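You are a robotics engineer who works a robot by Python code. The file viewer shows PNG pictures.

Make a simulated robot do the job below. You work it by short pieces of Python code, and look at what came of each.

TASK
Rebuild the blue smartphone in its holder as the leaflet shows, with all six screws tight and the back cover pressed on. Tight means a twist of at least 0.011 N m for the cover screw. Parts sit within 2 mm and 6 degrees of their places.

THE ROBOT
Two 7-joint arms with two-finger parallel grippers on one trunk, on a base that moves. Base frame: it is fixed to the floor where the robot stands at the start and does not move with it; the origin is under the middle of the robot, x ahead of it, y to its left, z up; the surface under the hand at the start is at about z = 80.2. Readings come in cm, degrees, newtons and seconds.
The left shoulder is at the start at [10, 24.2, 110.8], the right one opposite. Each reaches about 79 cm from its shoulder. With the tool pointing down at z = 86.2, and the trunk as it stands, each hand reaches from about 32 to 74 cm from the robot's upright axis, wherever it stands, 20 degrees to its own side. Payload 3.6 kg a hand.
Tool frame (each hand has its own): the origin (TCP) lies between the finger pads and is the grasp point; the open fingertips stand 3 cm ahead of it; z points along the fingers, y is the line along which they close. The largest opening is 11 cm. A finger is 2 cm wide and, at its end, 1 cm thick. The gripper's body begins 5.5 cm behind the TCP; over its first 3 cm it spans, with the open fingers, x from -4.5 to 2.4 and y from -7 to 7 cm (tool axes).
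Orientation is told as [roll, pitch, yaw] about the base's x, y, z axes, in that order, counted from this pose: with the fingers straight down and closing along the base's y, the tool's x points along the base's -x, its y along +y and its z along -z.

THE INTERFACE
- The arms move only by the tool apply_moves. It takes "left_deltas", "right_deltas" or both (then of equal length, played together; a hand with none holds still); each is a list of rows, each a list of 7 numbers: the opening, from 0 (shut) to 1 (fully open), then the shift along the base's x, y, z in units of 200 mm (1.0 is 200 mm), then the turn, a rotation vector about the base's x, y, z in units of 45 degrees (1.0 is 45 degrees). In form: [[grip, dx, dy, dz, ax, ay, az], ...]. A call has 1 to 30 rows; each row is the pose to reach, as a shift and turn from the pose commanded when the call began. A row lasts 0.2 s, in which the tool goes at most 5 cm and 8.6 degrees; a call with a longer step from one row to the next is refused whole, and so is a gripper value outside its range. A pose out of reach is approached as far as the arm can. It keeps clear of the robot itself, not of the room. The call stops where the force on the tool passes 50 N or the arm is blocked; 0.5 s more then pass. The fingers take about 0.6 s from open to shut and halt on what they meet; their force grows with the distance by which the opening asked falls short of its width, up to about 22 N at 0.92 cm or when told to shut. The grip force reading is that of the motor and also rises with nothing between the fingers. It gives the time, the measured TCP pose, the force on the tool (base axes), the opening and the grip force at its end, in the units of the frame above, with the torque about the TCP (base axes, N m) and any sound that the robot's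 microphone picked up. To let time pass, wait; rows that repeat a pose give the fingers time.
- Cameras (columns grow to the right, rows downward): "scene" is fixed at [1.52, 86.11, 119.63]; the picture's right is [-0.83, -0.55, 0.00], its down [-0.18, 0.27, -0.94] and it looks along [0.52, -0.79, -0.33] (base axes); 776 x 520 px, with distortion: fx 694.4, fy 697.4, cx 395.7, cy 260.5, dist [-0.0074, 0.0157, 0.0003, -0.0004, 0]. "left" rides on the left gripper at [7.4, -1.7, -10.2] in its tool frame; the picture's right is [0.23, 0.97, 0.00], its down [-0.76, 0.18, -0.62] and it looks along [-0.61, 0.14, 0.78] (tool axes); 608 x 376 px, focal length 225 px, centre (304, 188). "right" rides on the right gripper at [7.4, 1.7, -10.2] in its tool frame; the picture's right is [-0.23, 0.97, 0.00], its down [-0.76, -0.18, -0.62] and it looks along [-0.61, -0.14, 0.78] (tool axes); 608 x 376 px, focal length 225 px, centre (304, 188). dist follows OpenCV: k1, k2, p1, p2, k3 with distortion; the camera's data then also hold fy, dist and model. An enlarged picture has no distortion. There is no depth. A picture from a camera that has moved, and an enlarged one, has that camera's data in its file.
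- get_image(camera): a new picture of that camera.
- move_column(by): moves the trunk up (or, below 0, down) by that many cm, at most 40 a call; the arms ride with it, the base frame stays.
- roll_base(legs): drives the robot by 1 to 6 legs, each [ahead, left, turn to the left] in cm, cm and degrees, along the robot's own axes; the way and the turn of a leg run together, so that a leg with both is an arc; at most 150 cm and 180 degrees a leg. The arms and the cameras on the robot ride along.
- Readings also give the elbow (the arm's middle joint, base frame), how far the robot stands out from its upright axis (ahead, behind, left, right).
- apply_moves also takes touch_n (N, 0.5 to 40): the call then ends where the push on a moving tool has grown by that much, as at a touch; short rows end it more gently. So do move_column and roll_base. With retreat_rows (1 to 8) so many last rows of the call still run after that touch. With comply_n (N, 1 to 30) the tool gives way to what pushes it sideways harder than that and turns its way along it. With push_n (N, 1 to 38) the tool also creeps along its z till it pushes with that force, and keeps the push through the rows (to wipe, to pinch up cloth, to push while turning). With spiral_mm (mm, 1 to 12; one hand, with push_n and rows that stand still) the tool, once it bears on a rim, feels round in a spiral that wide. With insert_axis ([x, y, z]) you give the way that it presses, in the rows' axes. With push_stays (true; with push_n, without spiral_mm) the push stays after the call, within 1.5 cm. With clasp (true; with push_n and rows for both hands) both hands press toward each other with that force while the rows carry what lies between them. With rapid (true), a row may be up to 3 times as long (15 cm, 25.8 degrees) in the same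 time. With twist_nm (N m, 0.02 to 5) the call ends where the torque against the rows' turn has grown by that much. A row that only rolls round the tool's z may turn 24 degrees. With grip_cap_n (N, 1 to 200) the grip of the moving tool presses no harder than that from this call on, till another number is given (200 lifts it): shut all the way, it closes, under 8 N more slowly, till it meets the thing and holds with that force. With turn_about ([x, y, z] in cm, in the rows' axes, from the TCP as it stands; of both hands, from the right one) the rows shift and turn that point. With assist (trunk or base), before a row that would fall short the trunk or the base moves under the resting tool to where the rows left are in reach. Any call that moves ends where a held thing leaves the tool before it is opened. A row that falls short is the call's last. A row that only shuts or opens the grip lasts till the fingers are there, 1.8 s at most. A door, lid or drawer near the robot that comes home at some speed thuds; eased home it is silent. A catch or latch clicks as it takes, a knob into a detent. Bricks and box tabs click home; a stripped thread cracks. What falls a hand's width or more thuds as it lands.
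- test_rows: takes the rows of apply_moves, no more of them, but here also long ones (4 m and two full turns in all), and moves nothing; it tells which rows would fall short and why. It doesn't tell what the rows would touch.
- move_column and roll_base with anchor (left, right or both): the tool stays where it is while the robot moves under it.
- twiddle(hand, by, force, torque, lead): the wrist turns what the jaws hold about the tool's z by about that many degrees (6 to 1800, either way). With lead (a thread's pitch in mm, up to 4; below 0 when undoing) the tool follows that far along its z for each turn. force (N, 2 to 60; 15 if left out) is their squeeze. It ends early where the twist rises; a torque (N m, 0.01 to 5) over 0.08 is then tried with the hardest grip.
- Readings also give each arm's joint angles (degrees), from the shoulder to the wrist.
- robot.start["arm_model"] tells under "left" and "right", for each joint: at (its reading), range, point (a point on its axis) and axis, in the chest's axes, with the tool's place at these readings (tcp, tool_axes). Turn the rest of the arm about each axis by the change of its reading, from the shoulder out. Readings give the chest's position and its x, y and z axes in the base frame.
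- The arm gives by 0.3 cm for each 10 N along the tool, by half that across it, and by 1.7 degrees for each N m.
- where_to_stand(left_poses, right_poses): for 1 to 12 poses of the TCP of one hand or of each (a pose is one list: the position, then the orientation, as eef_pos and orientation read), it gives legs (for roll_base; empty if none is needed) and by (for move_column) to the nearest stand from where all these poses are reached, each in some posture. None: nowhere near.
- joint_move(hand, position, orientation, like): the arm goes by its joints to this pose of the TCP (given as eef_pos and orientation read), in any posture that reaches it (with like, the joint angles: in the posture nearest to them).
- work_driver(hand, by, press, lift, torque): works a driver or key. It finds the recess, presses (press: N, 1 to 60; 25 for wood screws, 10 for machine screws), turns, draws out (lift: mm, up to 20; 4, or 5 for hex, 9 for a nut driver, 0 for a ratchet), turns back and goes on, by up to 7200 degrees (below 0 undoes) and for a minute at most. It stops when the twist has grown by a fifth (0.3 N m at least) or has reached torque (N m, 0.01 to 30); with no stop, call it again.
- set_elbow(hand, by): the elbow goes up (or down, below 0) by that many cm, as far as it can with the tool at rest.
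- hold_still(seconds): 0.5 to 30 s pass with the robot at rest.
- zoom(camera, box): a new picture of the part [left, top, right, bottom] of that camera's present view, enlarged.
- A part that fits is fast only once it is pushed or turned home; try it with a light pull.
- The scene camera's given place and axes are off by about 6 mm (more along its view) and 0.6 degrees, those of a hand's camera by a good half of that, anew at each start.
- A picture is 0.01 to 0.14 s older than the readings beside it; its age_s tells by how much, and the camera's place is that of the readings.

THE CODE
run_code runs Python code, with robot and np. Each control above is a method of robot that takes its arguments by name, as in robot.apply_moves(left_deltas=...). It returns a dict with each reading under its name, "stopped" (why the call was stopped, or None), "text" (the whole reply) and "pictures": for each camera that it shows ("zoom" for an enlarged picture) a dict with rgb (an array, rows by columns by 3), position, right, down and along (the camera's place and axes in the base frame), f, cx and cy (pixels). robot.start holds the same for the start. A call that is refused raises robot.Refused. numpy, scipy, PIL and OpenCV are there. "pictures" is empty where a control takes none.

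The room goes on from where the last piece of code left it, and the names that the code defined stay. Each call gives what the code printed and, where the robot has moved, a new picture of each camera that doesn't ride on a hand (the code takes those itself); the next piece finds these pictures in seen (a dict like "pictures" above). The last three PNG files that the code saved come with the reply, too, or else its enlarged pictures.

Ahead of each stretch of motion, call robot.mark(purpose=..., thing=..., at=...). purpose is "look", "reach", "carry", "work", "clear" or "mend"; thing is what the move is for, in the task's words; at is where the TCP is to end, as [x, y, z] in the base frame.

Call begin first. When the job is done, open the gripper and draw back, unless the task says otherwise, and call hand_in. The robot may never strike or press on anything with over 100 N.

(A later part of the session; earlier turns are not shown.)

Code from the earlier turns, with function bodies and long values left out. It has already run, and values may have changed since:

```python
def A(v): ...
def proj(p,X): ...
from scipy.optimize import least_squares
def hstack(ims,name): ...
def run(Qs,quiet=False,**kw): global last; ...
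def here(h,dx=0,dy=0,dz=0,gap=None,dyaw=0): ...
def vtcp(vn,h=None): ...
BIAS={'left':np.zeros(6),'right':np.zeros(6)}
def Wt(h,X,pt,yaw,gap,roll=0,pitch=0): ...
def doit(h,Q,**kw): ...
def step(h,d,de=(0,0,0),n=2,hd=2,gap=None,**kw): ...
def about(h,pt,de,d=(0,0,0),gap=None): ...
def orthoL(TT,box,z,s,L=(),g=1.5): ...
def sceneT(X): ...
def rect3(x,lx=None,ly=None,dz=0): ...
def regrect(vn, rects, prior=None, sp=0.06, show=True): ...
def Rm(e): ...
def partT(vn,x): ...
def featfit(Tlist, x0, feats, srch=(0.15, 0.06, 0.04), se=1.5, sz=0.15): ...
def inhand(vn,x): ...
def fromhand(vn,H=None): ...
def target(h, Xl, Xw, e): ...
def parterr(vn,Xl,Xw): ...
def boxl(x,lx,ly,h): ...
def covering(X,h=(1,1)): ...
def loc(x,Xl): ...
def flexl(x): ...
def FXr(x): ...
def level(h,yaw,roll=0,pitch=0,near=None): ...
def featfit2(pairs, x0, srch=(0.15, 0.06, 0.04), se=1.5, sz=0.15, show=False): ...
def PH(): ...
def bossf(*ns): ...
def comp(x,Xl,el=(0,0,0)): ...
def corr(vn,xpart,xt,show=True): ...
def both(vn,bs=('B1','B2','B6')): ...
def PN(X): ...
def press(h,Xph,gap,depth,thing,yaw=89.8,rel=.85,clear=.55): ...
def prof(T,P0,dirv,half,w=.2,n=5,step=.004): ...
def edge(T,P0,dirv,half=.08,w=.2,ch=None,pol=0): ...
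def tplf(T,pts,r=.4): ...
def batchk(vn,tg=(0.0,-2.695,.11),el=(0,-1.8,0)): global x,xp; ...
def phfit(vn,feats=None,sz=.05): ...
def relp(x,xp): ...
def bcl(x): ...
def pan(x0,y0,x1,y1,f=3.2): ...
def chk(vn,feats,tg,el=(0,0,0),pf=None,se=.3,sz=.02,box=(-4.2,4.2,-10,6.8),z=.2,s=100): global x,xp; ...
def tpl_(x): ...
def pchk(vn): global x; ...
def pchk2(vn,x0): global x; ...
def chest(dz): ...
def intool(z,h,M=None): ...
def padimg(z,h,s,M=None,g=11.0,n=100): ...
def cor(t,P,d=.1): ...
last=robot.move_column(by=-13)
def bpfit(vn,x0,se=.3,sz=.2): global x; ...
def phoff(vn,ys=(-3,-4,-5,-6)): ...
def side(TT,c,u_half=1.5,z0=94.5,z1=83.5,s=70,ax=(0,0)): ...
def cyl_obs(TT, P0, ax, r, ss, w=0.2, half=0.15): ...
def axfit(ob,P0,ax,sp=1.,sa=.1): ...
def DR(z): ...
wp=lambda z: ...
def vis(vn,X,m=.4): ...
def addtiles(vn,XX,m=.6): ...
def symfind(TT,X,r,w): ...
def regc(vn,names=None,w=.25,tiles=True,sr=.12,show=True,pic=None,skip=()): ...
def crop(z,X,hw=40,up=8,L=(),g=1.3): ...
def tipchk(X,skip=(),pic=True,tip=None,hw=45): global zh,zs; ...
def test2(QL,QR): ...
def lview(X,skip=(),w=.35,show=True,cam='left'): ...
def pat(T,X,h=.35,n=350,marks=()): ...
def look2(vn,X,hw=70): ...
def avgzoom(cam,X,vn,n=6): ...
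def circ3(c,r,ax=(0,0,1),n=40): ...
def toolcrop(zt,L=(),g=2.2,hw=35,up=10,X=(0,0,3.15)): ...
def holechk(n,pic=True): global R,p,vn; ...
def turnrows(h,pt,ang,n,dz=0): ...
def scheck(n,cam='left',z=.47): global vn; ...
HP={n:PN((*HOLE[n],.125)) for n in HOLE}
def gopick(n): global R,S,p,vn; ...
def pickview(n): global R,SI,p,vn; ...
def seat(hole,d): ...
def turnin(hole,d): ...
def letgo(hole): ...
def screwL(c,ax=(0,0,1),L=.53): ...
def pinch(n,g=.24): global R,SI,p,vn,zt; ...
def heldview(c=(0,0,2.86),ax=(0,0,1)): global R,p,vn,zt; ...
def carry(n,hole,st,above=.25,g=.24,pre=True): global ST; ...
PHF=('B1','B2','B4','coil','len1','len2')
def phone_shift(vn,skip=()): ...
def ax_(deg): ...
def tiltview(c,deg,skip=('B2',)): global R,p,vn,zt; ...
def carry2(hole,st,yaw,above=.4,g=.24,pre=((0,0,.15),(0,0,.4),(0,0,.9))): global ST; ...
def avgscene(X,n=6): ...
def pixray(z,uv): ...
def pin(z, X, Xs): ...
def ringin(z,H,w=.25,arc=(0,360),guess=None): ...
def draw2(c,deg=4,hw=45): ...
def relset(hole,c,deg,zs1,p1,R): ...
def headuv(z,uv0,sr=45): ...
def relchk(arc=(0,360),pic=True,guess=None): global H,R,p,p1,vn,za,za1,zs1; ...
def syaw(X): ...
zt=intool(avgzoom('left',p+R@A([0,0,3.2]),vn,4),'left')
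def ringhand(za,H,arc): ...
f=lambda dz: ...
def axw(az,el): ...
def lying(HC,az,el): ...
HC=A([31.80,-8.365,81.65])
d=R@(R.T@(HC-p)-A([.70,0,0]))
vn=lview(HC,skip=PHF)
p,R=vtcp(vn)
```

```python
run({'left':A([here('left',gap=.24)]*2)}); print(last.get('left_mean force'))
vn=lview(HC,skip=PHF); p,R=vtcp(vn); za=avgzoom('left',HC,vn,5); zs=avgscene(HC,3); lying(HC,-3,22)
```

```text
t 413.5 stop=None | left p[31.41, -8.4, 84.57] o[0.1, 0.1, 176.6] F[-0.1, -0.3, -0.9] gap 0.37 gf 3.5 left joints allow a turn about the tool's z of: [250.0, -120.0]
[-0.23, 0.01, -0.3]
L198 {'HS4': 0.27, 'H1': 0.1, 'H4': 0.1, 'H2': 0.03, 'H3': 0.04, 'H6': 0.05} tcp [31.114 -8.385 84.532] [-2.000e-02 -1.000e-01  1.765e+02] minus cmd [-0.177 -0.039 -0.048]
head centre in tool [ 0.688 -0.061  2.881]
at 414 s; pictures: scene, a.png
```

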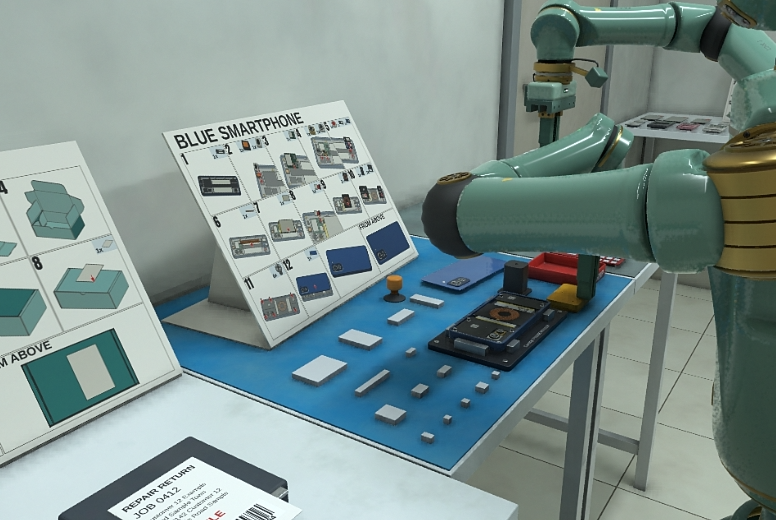

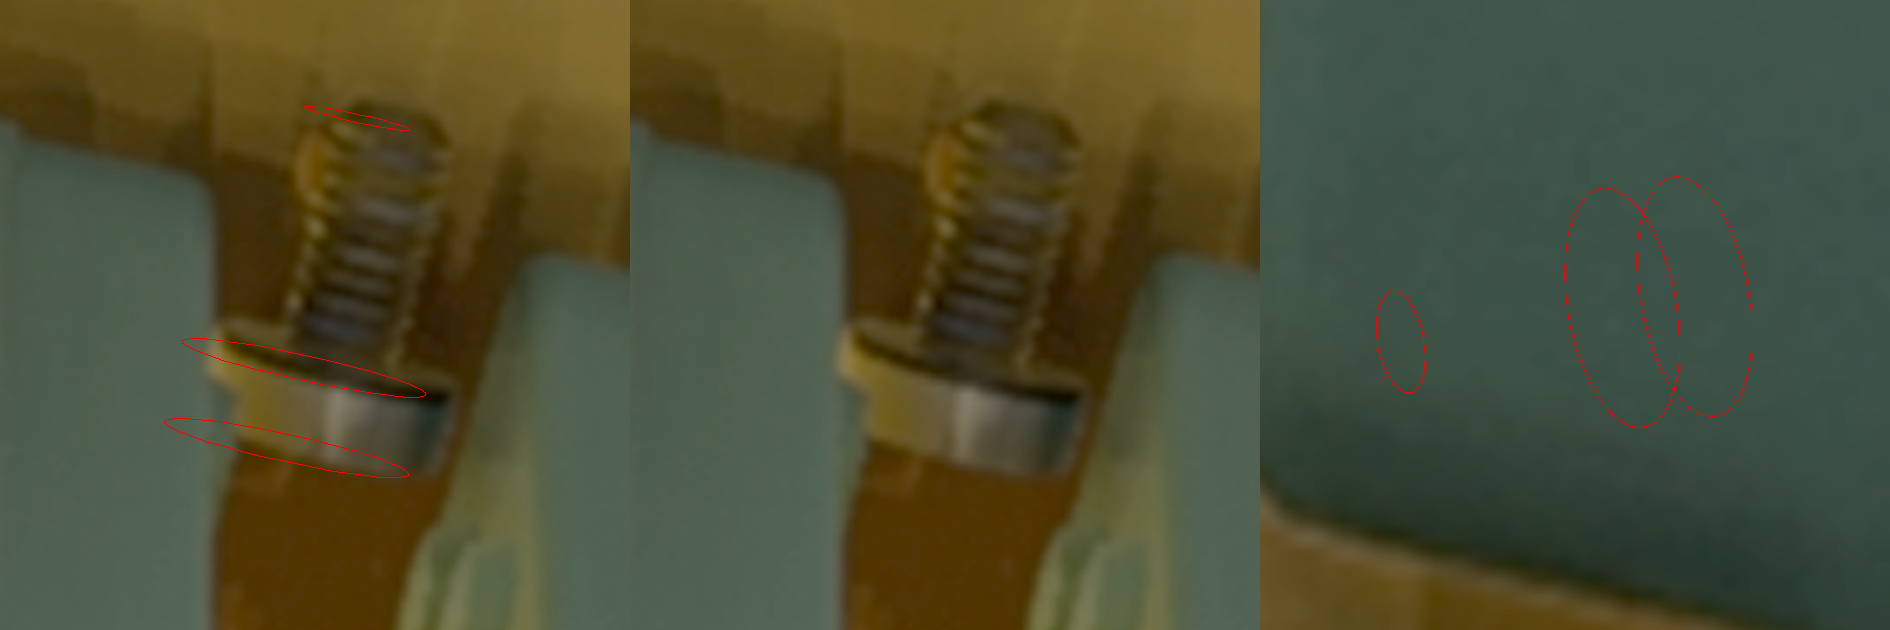

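```python
PV=A([.70,0,2.88]); robot.mark(purpose='mend',thing='fallen screw',at=[30.9,-8.38,84.6])
BIAS['left'][:3]=[.22,0,.03]
f=lambda x,z,b,yw=180:Wt('left',[x,-8.38,z],PV,yw,.24,pitch=-b)
Q=A([here('left',0,0,.15),f(31.75,82.1,1,176.6),f(31.55,82.35,5,177),f(31.15,82.45,11,178),f(30.7,82.4,17,179),f(30.38,82.2,22),f(30.27,81.95,25),f(30.27,81.78,25),f(30.27,81.7,25),f(30.27,81.7,25),f(30.27,81.7,25)])
doit('left',Q)
def wallview(th,pv=None):
    global vn,p,R,zt,za
    pv=PV if pv is None else A(pv); vn=lview(A([31.,-8.38,81.45]),skip=PHF); p,R=vtcp(vn); za=avgzoom('left',p+R@A([.85,0,3.0]),vn,6); zt=intool(za,'left')
    a=A(ax_(-th)); E=[(A([[XW,-9.2,81.445],[XW,-7.6,81.445]])-p)@R]; Pw=p+R@pv
    print('pivot to wall',round(XW-Pw[0],3),'above top',round(Pw[2]-81.445,3),'y',round(Pw[1],2))
    hstack([toolcrop(zt,hw=45,up=7,g=1.7,X=(.85,0,3.0)),toolcrop(zt,screwL(pv-.065*a,a)+E,hw=45,up=7,g=1.7,X=(.85,0,3.0))],'a.png')
XW=31.0; wallview(75)
```

```text
t 415.8 stop=None | left p[30.99, -8.43, 84.69] o[0.1, -24.9, 179.9] F[-0.3, 0.2, 0.0] gap 0.4 gf 4.1 left joints allow a turn about the tool's z of: [230.0, -140.0]
L199 {'H1': 0.02, 'H4': 0.0, 'H2': 0.01, 'H3': 0.01, 'H6': 0.02} tcp [30.851 -8.404 84.629] [-4.0000e-02 -2.4990e+01  1.7985e+02] minus cmd [-0.222 -0.024 -0.007]
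pivot to wall 0.731 above top 0.278 y -8.4
at 416 s; pictures: scene, a.png
```

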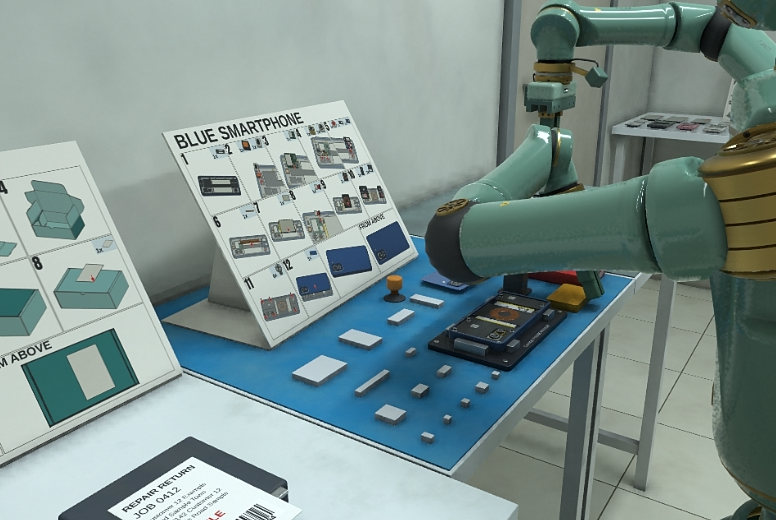

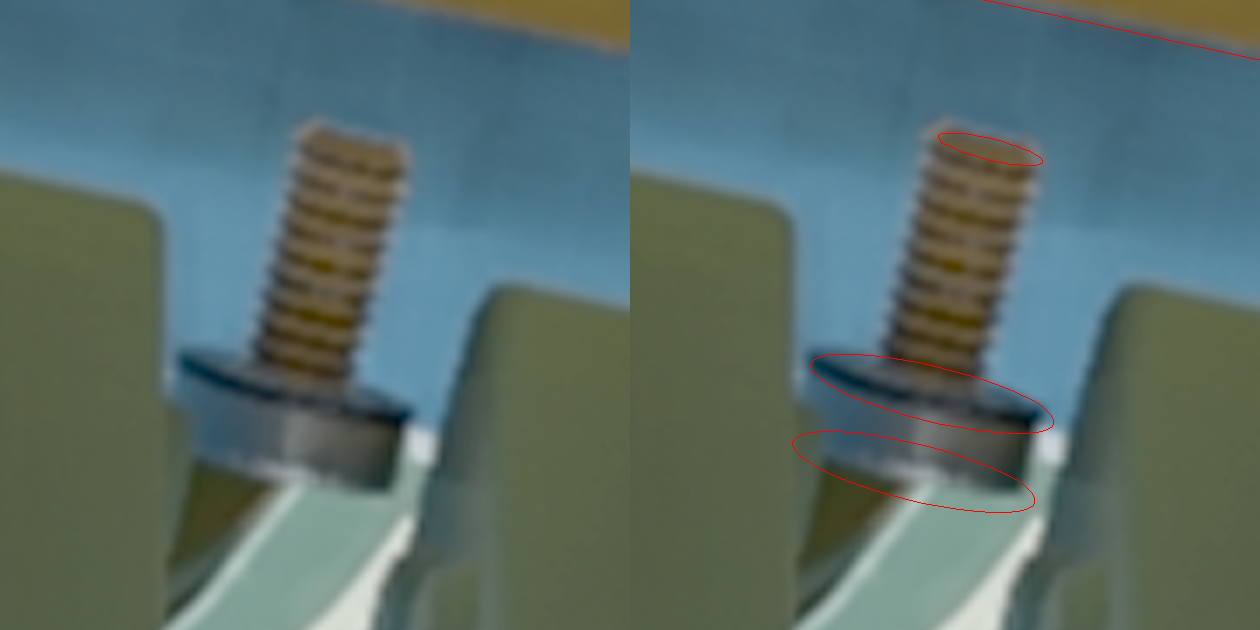

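```python
PV=A([.72,0,2.88]); XW=31.015
run({'left':A([here('left',.12,0,-.11),here('left',.25,0,-.13),here('left',.35,0,-.13),here('left',.35,0,-.13),here('left',.35,0,-.13)])}); print(last['left_mean force'])
wallview(72)
```

```text
t 416.9 stop=None | left p[31.36, -8.49, 84.54] o[0.1, -24.9, 179.9] F[1.1, -0.6, 0.2] gap 0.4 gf 3.4 left joints allow a turn about the tool's z of: [230.0, -140.0]
[0.15, 0.23, -0.08]
L200 {'HS4': 0.19, 'H1': 0.11, 'H4': 0.12, 'H2': 0.03, 'H3': 0.05, 'H6': 0.05} tcp [31.214 -8.396 84.512] [ 1.1000e-01 -2.4970e+01  1.7972e+02] minus cmd [-0.208 -0.016  0.006]
pivot to wall 0.364 above top 0.153 y -8.4
at 417 s; pictures: scene, a.png
```

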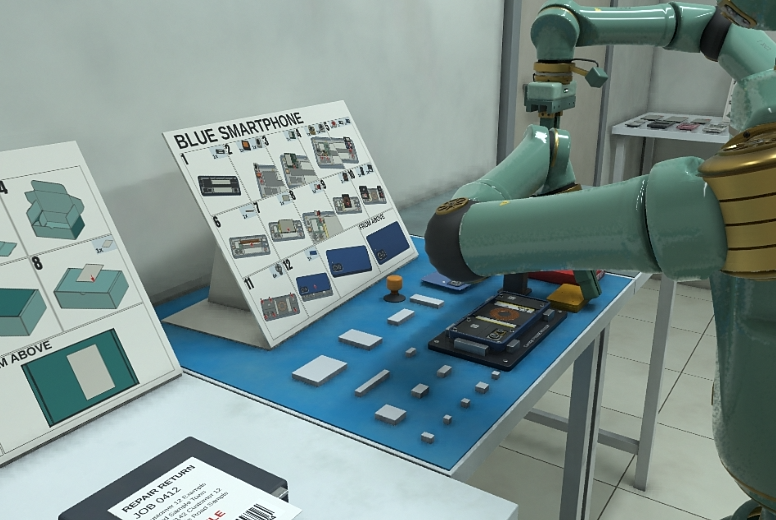

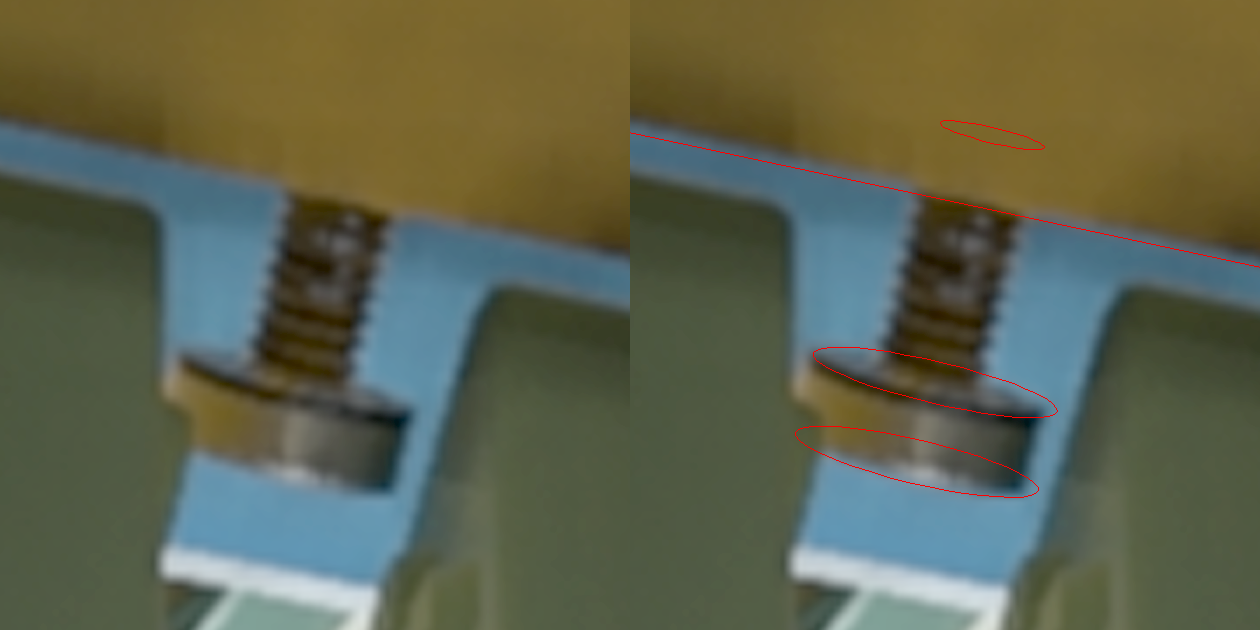

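```python
XW=31.03
run({'left':A([here('left',.07,0,.02),here('left',.14,0,.1),here('left',.14,0,.1),here('left',.14,0,.1)])}); print(last['left_mean force'])
wallview(55)
```

```text
t 417.8 stop=None | left p[31.57, -8.47, 84.54] o[0.0, -25.0, 179.9] F[-0.2, 0.0, -0.2] gap 0.4 gf 3.9 left joints allow a turn about the tool's z of: [230.0, -140.0]
[-0.59, 0.31, -0.39]
L201 {'HS4': 0.18, 'H1': 0.11, 'H4': 0.11, 'H2': 0.03, 'H3': 0.04, 'H6': 0.05} tcp [31.383 -8.36  84.603] [ 1.4000e-01 -2.5080e+01  1.7974e+02] minus cmd [-0.18   0.02  -0.003]
pivot to wall 0.216 above top 0.245 y -8.36
at 418 s; pictures: scene, a.png
```

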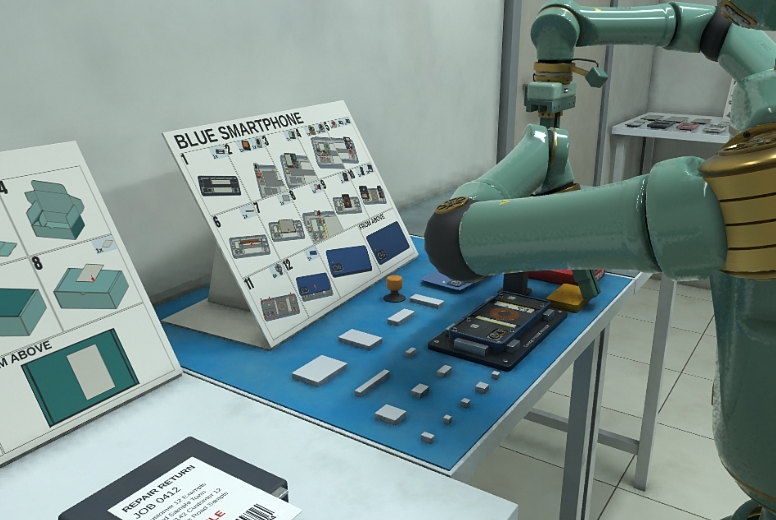

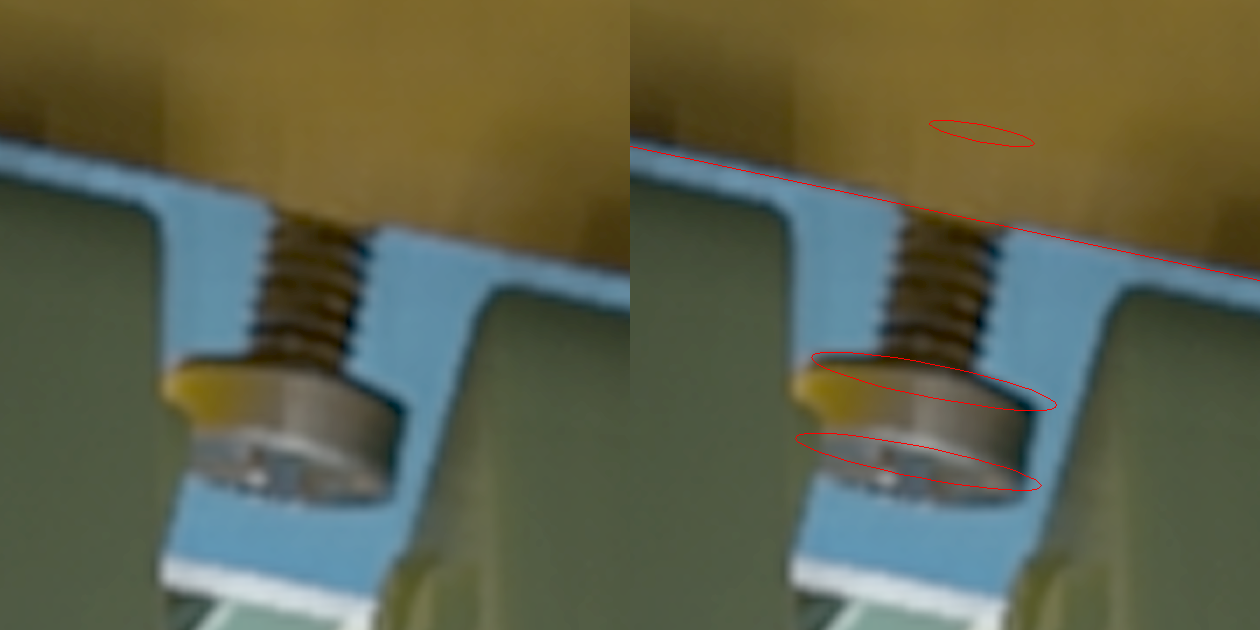

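```python
Q=A([about('left',PV,(0,b,0),(-.02*min(1,b/8),0,.04*min(1,b/4))) for b in (2.5,7,12,17,21.5,25,25,25)]); doit('left',Q); print(last['left_mean force'])
wallview(20)
```

```text
t 419.7 stop=None | left p[30.1, -8.32, 84.45] o[0.1, 0.2, -179.8] F[0.7, -0.4, -0.7] gap 0.33 gf 3.6 left joints allow a turn about the tool's z of: [260.0, -120.0]
[-0.2, -0.27, -0.27]
L202 {'HS4': 0.08, 'H1': 0.06, 'H4': 0.05, 'H2': 0.02, 'H3': 0.03, 'H6': 0.03} tcp [30.008 -8.372 84.598] [-6.0000e-02  7.0000e-02 -1.7998e+02] minus cmd [-0.251  0.01  -0.016]
pivot to wall 0.299 above top 0.274 y -8.37
at 420 s; pictures: scene, a.png
```

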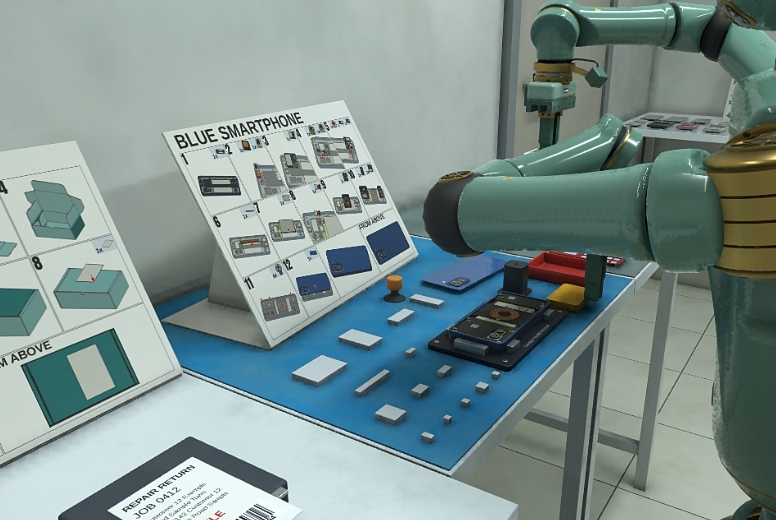

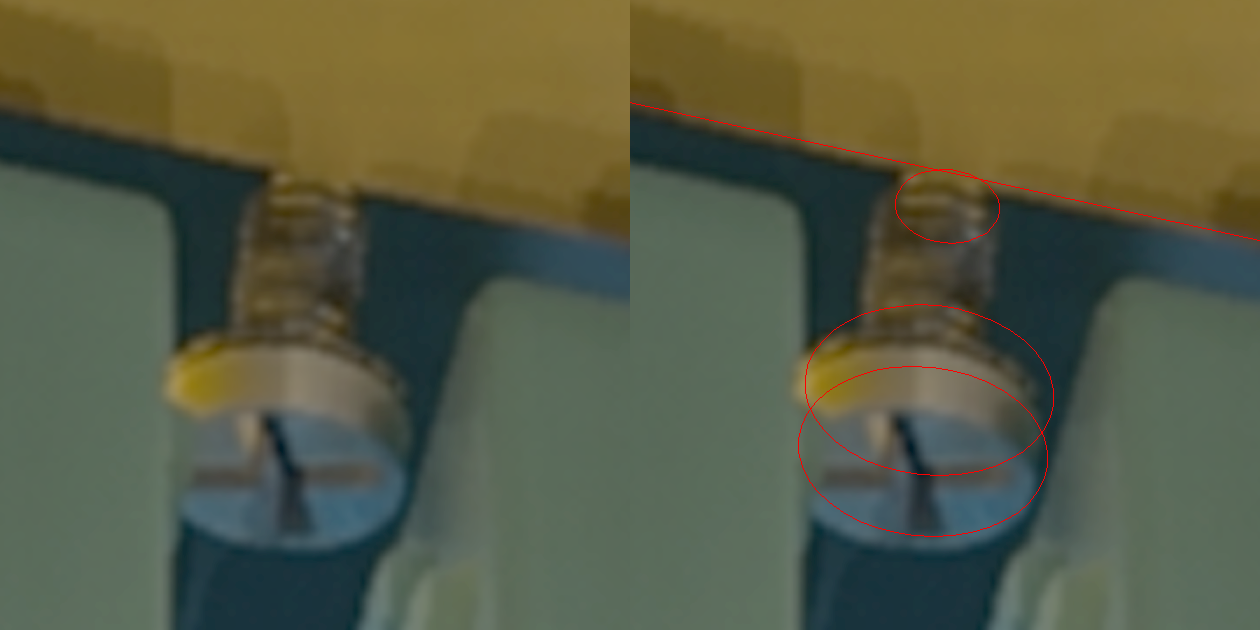

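```python
PV=A([.68,0,2.88])
run({'left':A([here('left',.08,0,.015),here('left',.16,0,.04),here('left',.16,0,.04),here('left',.16,0,.04)])}); print(last['left_mean force'])
wallview(8)
```

```text
t 420.9 stop=None | left p[30.31, -8.4, 84.5] o[0.1, 0.1, -179.9] F[0.2, 0.6, 0.3] gap 0.38 gf 3.8 left joints allow a turn about the tool's z of: [260.0, -120.0]
[-0.51, 0.11, 0.05]
L203 {'HS4': 0.24, 'H1': 0.11, 'H4': 0.11, 'H2': 0.03, 'H3': 0.04, 'H6': 0.05} tcp [30.161 -8.403 84.579] [ 2.0000e-02  5.0000e-02 -1.7997e+02] minus cmd [-0.257 -0.021 -0.075]
pivot to wall 0.187 above top 0.254 y -8.4
at 421 s; pictures: scene, a.png
```

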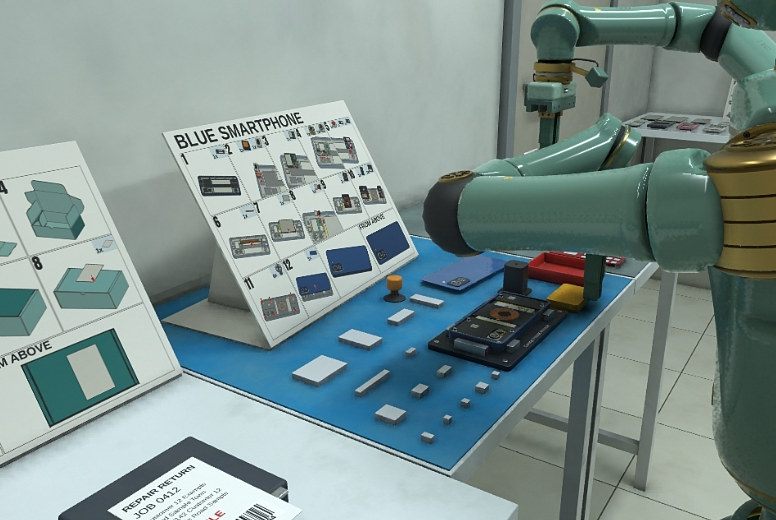

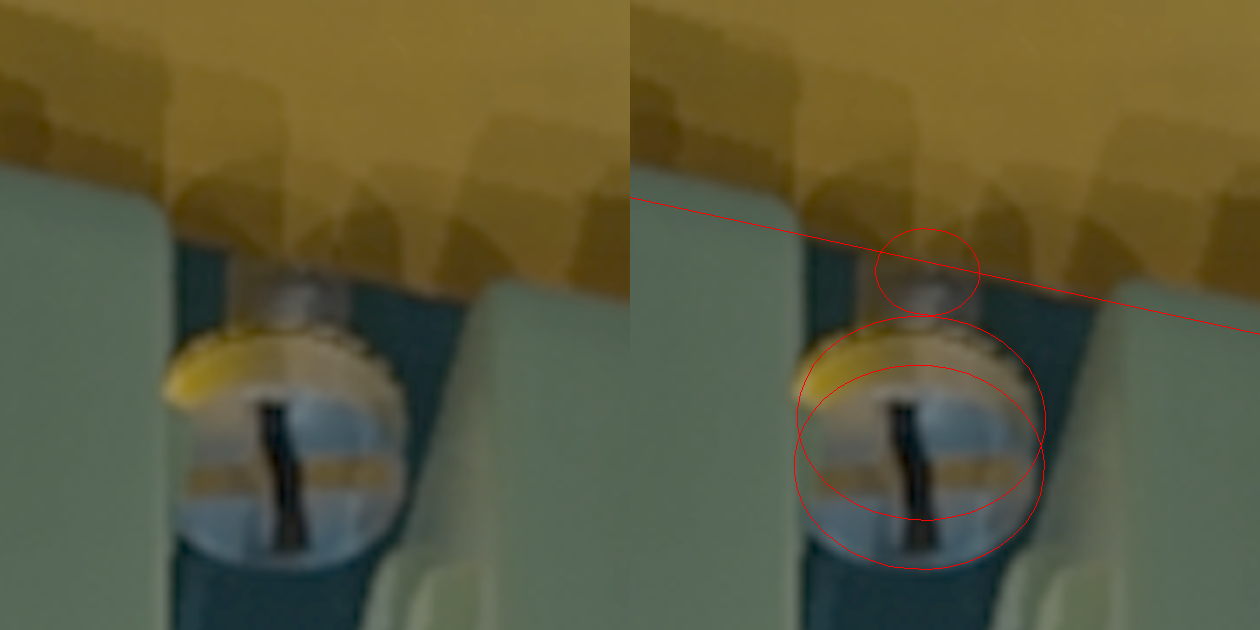

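```python
PV=A([.67,0,2.88])
run({'left':A([here('left',.07,0,0),here('left',.07,0,0),here('left',.07,0,0)])}); print(last['left_mean force'])
wallview(2)
```

```text
t 421.6 stop=None | left p[30.36, -8.42, 84.54] o[0.1, 0.1, -179.8] F[-0.5, 1.3, 0.6] gap 0.36 gf 3.6 left joints allow a turn about the tool's z of: [260.0, -120.0]
[-0.37, -0.26, -0.3]
L204 {'HS4': 0.21, 'H1': 0.1, 'H4': 0.11, 'H2': 0.03, 'H3': 0.04, 'H6': 0.05} tcp [30.216 -8.421 84.608] [ 1.0000e-02  5.0000e-02 -1.7994e+02] minus cmd [-0.272 -0.038 -0.045]
pivot to wall 0.142 above top 0.284 y -8.42
at 422 s; pictures: scene, a.png
```

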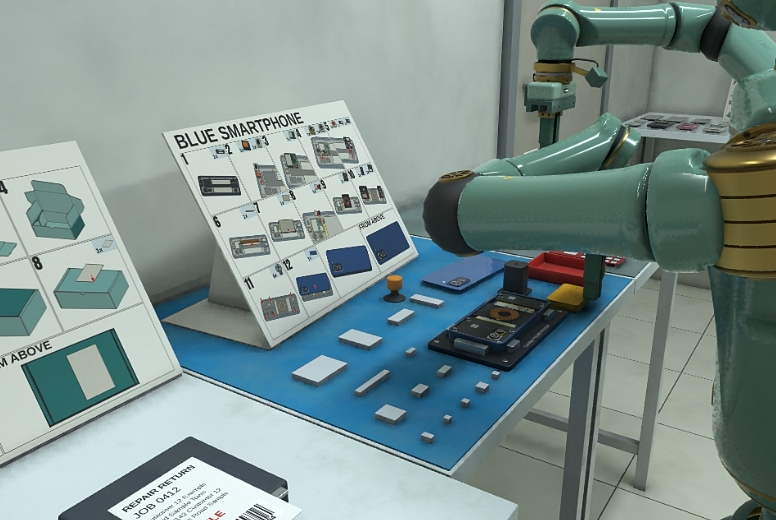

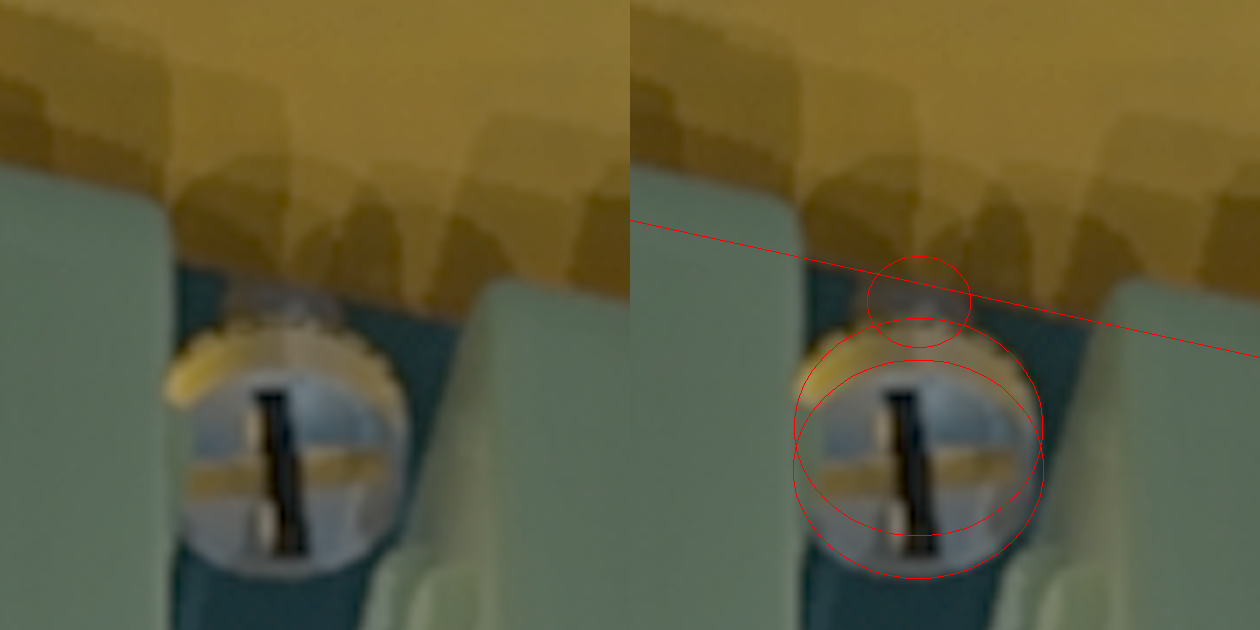

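```python
BIAS['left'][:3]=[.14,.09,.0]
hole='B4'; H=HP[hole]; zs=avgscene(H); cs=ringin(zs,H,arc=(170,420)); print('scene ring',cs[0]-H,cs[1:]); ZS0=pin(zs,H,cs[0])
hstack([crop(ZS0,H,hw=21,up=15,g=1.6,L=[circ3(H,.27),circ3(H,.12)])],'b.png')
Q=carry2(hole,(.71,0,3.345),syaw(H),above=.3,pre=((-.15,0,.1),(-.2,0,.45),(-.15,.1,.95))); doit('left',Q)
vn=lview(H,skip=PHF,show=False); p,R=vtcp(vn); za=avgzoom('left',p+R@A([.6,0,3.4]),vn,6); zs1=avgscene(H); zs1['position']=ZS0['position']
az=np.degrees(np.arctan2(R[1,0],R[0,0])); ARC=(az-90,az+80)
ch2=ringhand(za,H,ARC); print('hand ring',ch2[0]-H,ch2[1:]); za1=pin(za,H,ch2[0]); p1=p+H-ch2[0]
draw2((.66,0,2.815),-5)
```

```text
scene ring [-0.01414891 -0.01937914  0.        ] (np.float64(0.26995841542081855), 0.0026447839648213733, 38)
t 425.7 stop=None | left p[34.12, 15.14, 86.12] o[0.1, -0.1, 114.9] F[-0.4, 0.0, -0.2] gap 0.36 gf 4.2 left joints allow a turn about the tool's z of: [170.0, -210.0]
hand ring [-0.27556509 -0.04616248  0.        ] (np.float64(0.2660379102820562), 0.0015266163539490174, 29)
tip in tool [0.706 0.    3.343] to go [-0.181  0.137 -0.767]
at 426 s; pictures: scene, b.png, a.png
```

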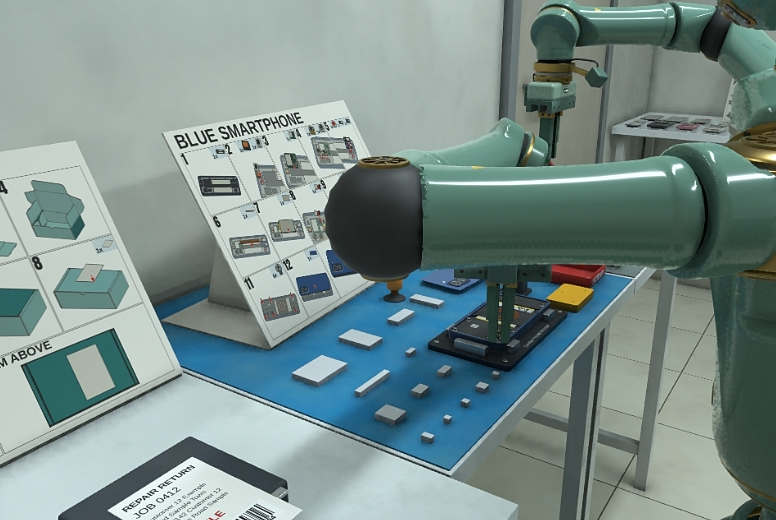

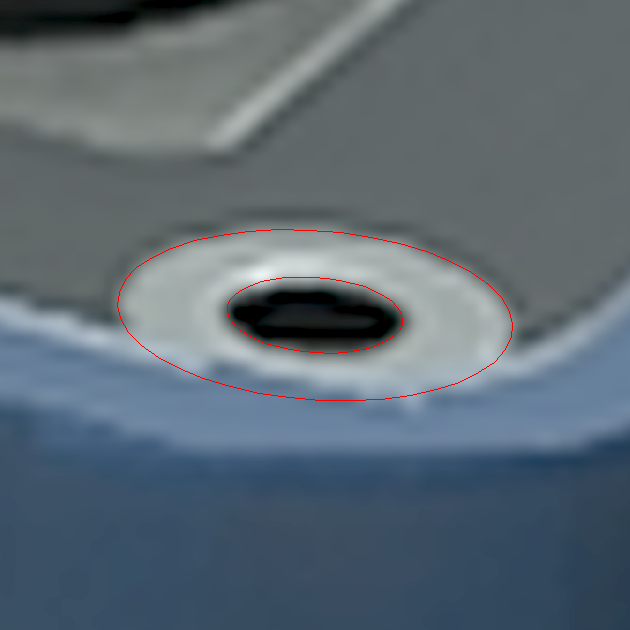

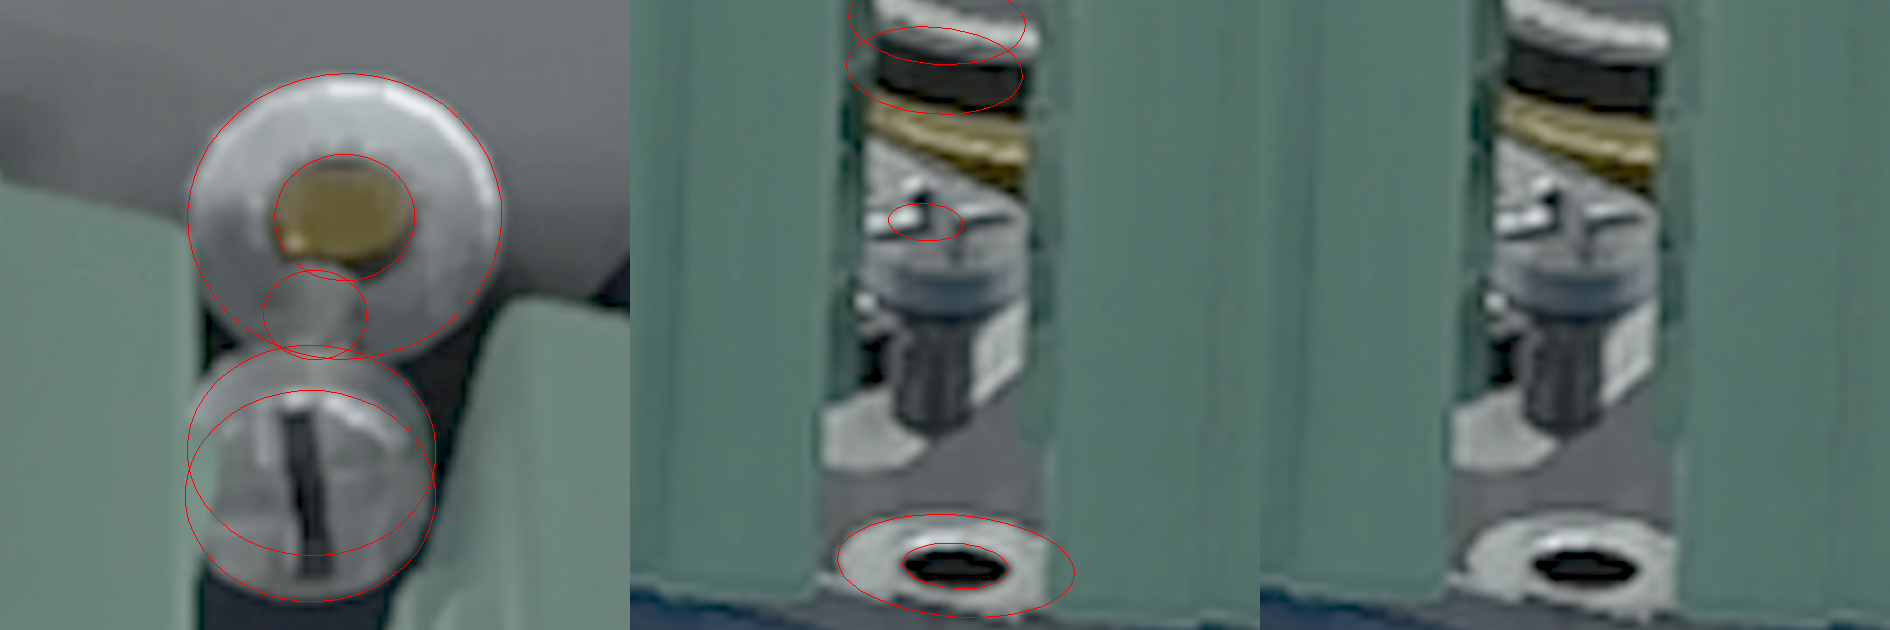

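```python
c_=A([.66,0,2.815]); t=p1+R@(c_+.53*A(ax_(-5))); m=(H+t)/2; uv=proj(zs1,m+[0,0,.2])+A([315,224])/9-35
u=H-A(za1['position']); u/=np.linalg.norm(u); so=least_squares(lambda s:proj(zs1,p1+s[0]*u+R@c_)-uv,[0.]); print(so.x,so.fun)
p1=p1+so.x[0]*u; za1['position']=A(za1['position'])+so.x[0]*u; draw2(c_,-6)
```

```text
[0.46216265] [ 0.70414845 -0.04997504]
tip in tool [0.715 0.    3.342] to go [-0.05  -0.018 -0.357]
at 426 s; pictures: a.png
```

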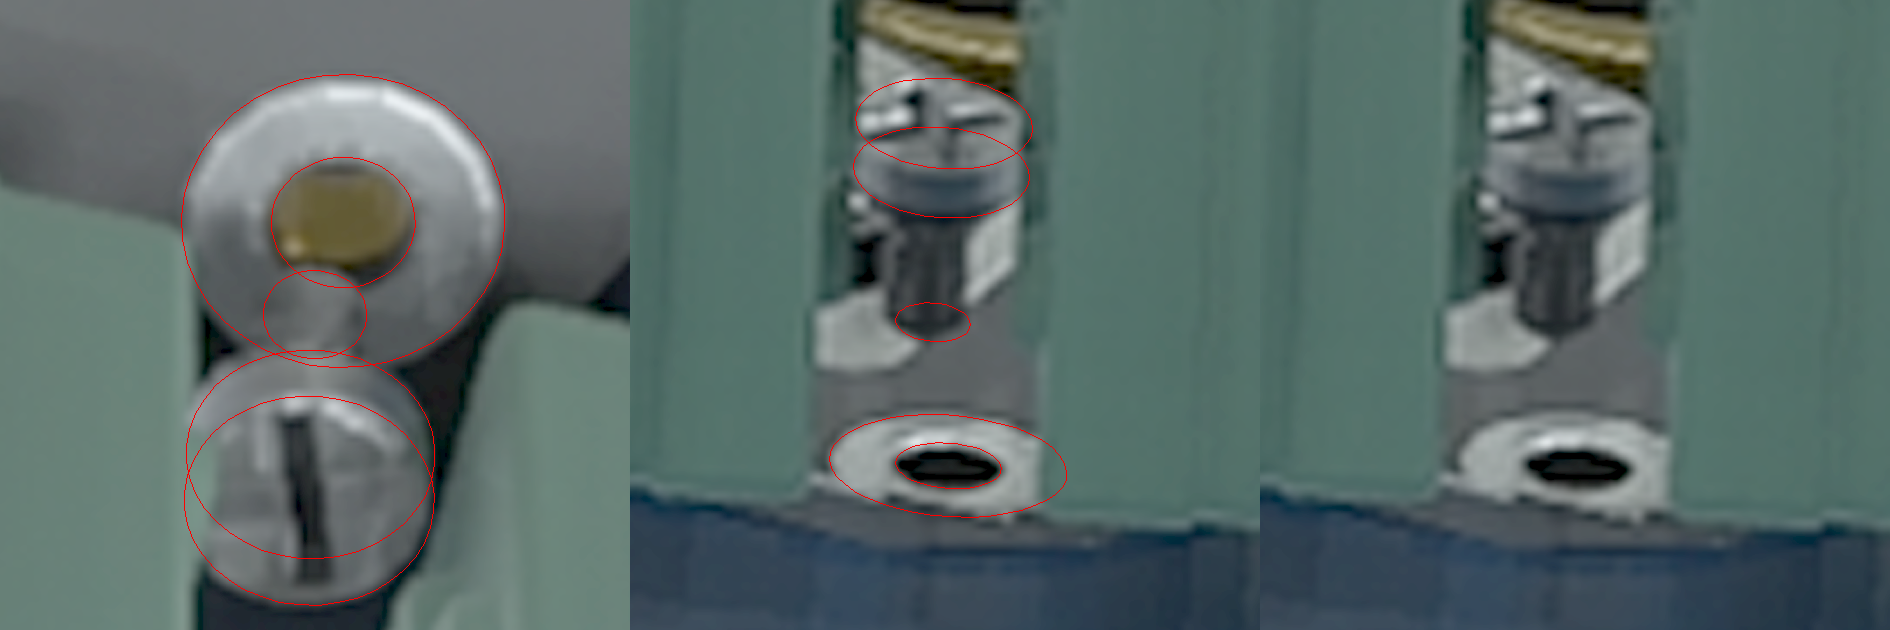

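```python
relset(hole,c_,-6.5,zs1,p1,R)
d=relchk(ARC,pic=False)
step('left',(d[0]*.7,d[1]*.7,d[2]+.09),n=2,hd=2); print(last['left_mean force'])
d=relchk(ARC)
```

```text
L206 ring 0.266 0.0012 29 match 2.5 resid px [ 0.14 -0.01] TO GO [-0.052 -0.007 -0.354] tip-cmd [-0.091 -0.079  0.052]
t 426.6 stop=None | left p[34.06, 15.22, 85.84] o[0.2, -0.1, 114.9] F[-0.2, 0.0, 0.6] gap 0.36 gf 3.3 left joints allow a turn about the tool's z of: [170.0, -210.0]
[0.04, 0.01, 0.05]
L207 ring 0.266 0.0016 29 match 12.6 resid px [-0.07  0.  ] TO GO [ 0.057 -0.023 -0.092] tip-cmd [-0.163 -0.058  0.054]
tip in tool [0.72  0.    3.342] to go [ 0.057 -0.023 -0.092]
at 427 s; pictures: scene, a.png
```

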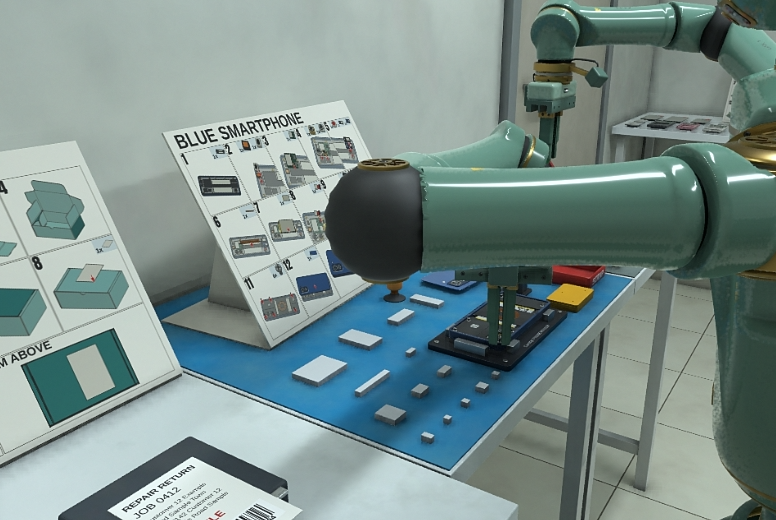

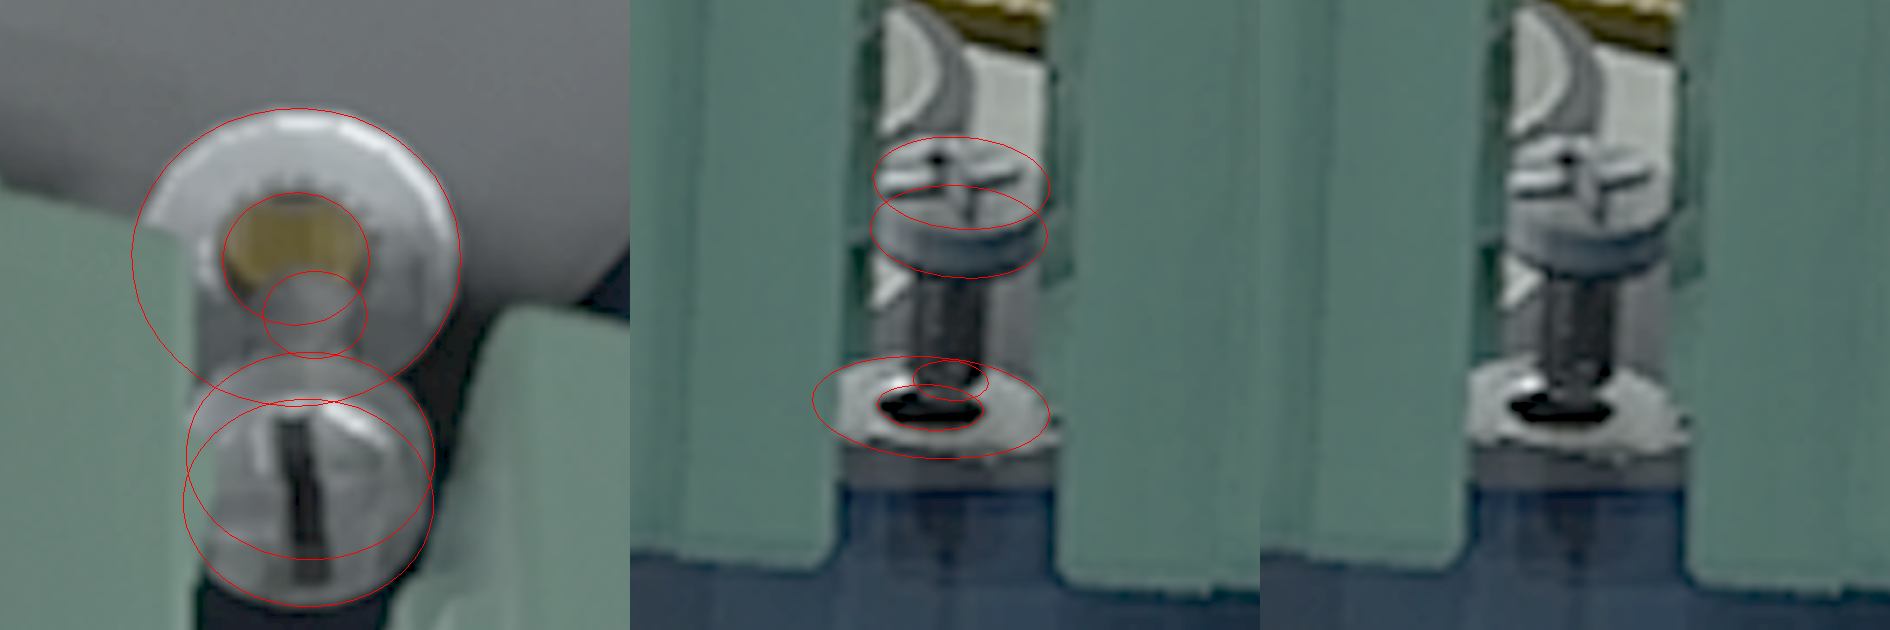

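```python
step('left',(.032,-.014,-.045),n=1,hd=2); print(last['left_mean force'])
d=relchk(ARC)
```

```text
t 427.3 stop=None | left p[34.22, 15.14, 85.92] o[0.1, -0.1, 114.9] F[0.1, -0.2, 0.0] gap 0.36 gf 4.0 left joints allow a turn about the tool's z of: [170.0, -210.0]
[0.4, 0.5, 0.13]
L208 ring 0.266 0.0014 29 match 10.7 resid px [-0.55  0.04] TO GO [-0.001 -0.021 -0.041] tip-cmd [-0.137 -0.046  0.047]
tip in tool [0.72  0.    3.342] to go [-0.001 -0.021 -0.041]
at 427 s; pictures: scene, a.png
```

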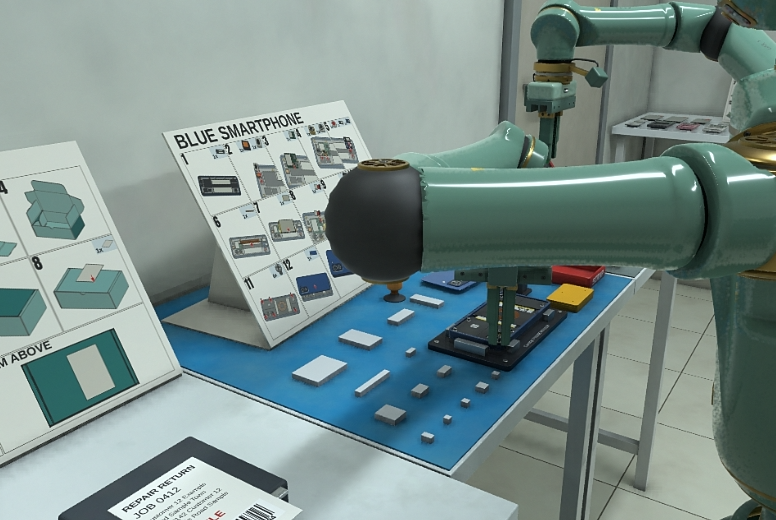

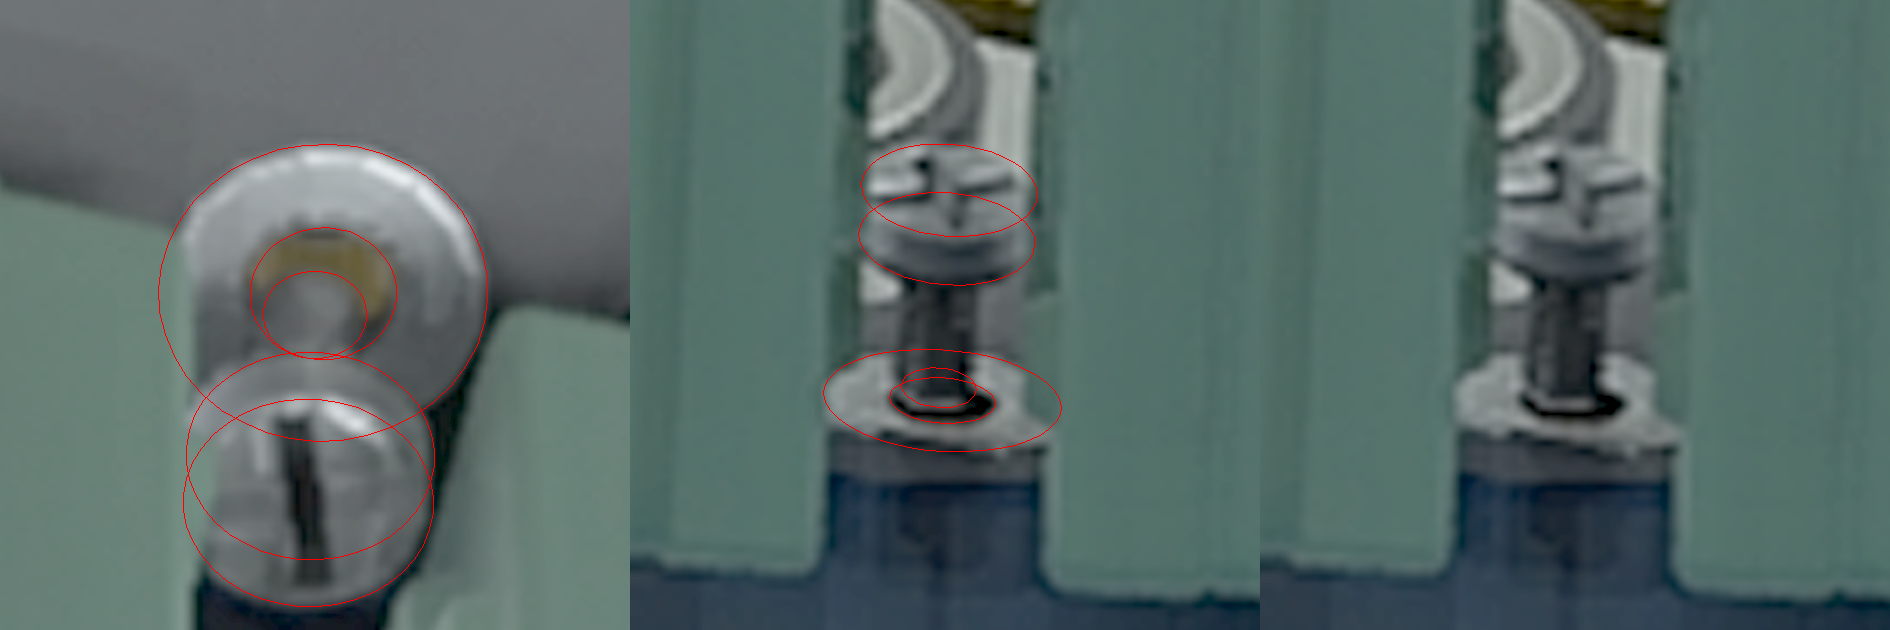

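```python
step('left',(-.005,0,-.17),n=2,hd=2); print(last['left_mean force'],last.get('heard'))
d=relchk(ARC)
```

```text
t 428.2 stop=None | left p[34.21, 15.14, 85.67] o[0.2, -0.1, 114.9] F[-0.2, -0.1, -0.2] gap 0.36 gf 4.0 left joints allow a turn about the tool's z of: [170.0, -210.0]
[0.04, -0.21, 0.37] None
L209 ring 0.266 0.0017 27 match 18.8 resid px [ 3.78 -0.27] TO GO [0.009 0.05  0.085] tip-cmd [-0.142 -0.118  0.091]
tip in tool [0.72  0.    3.342] to go [0.009 0.05  0.085]
at 428 s; pictures: scene, a.png
```

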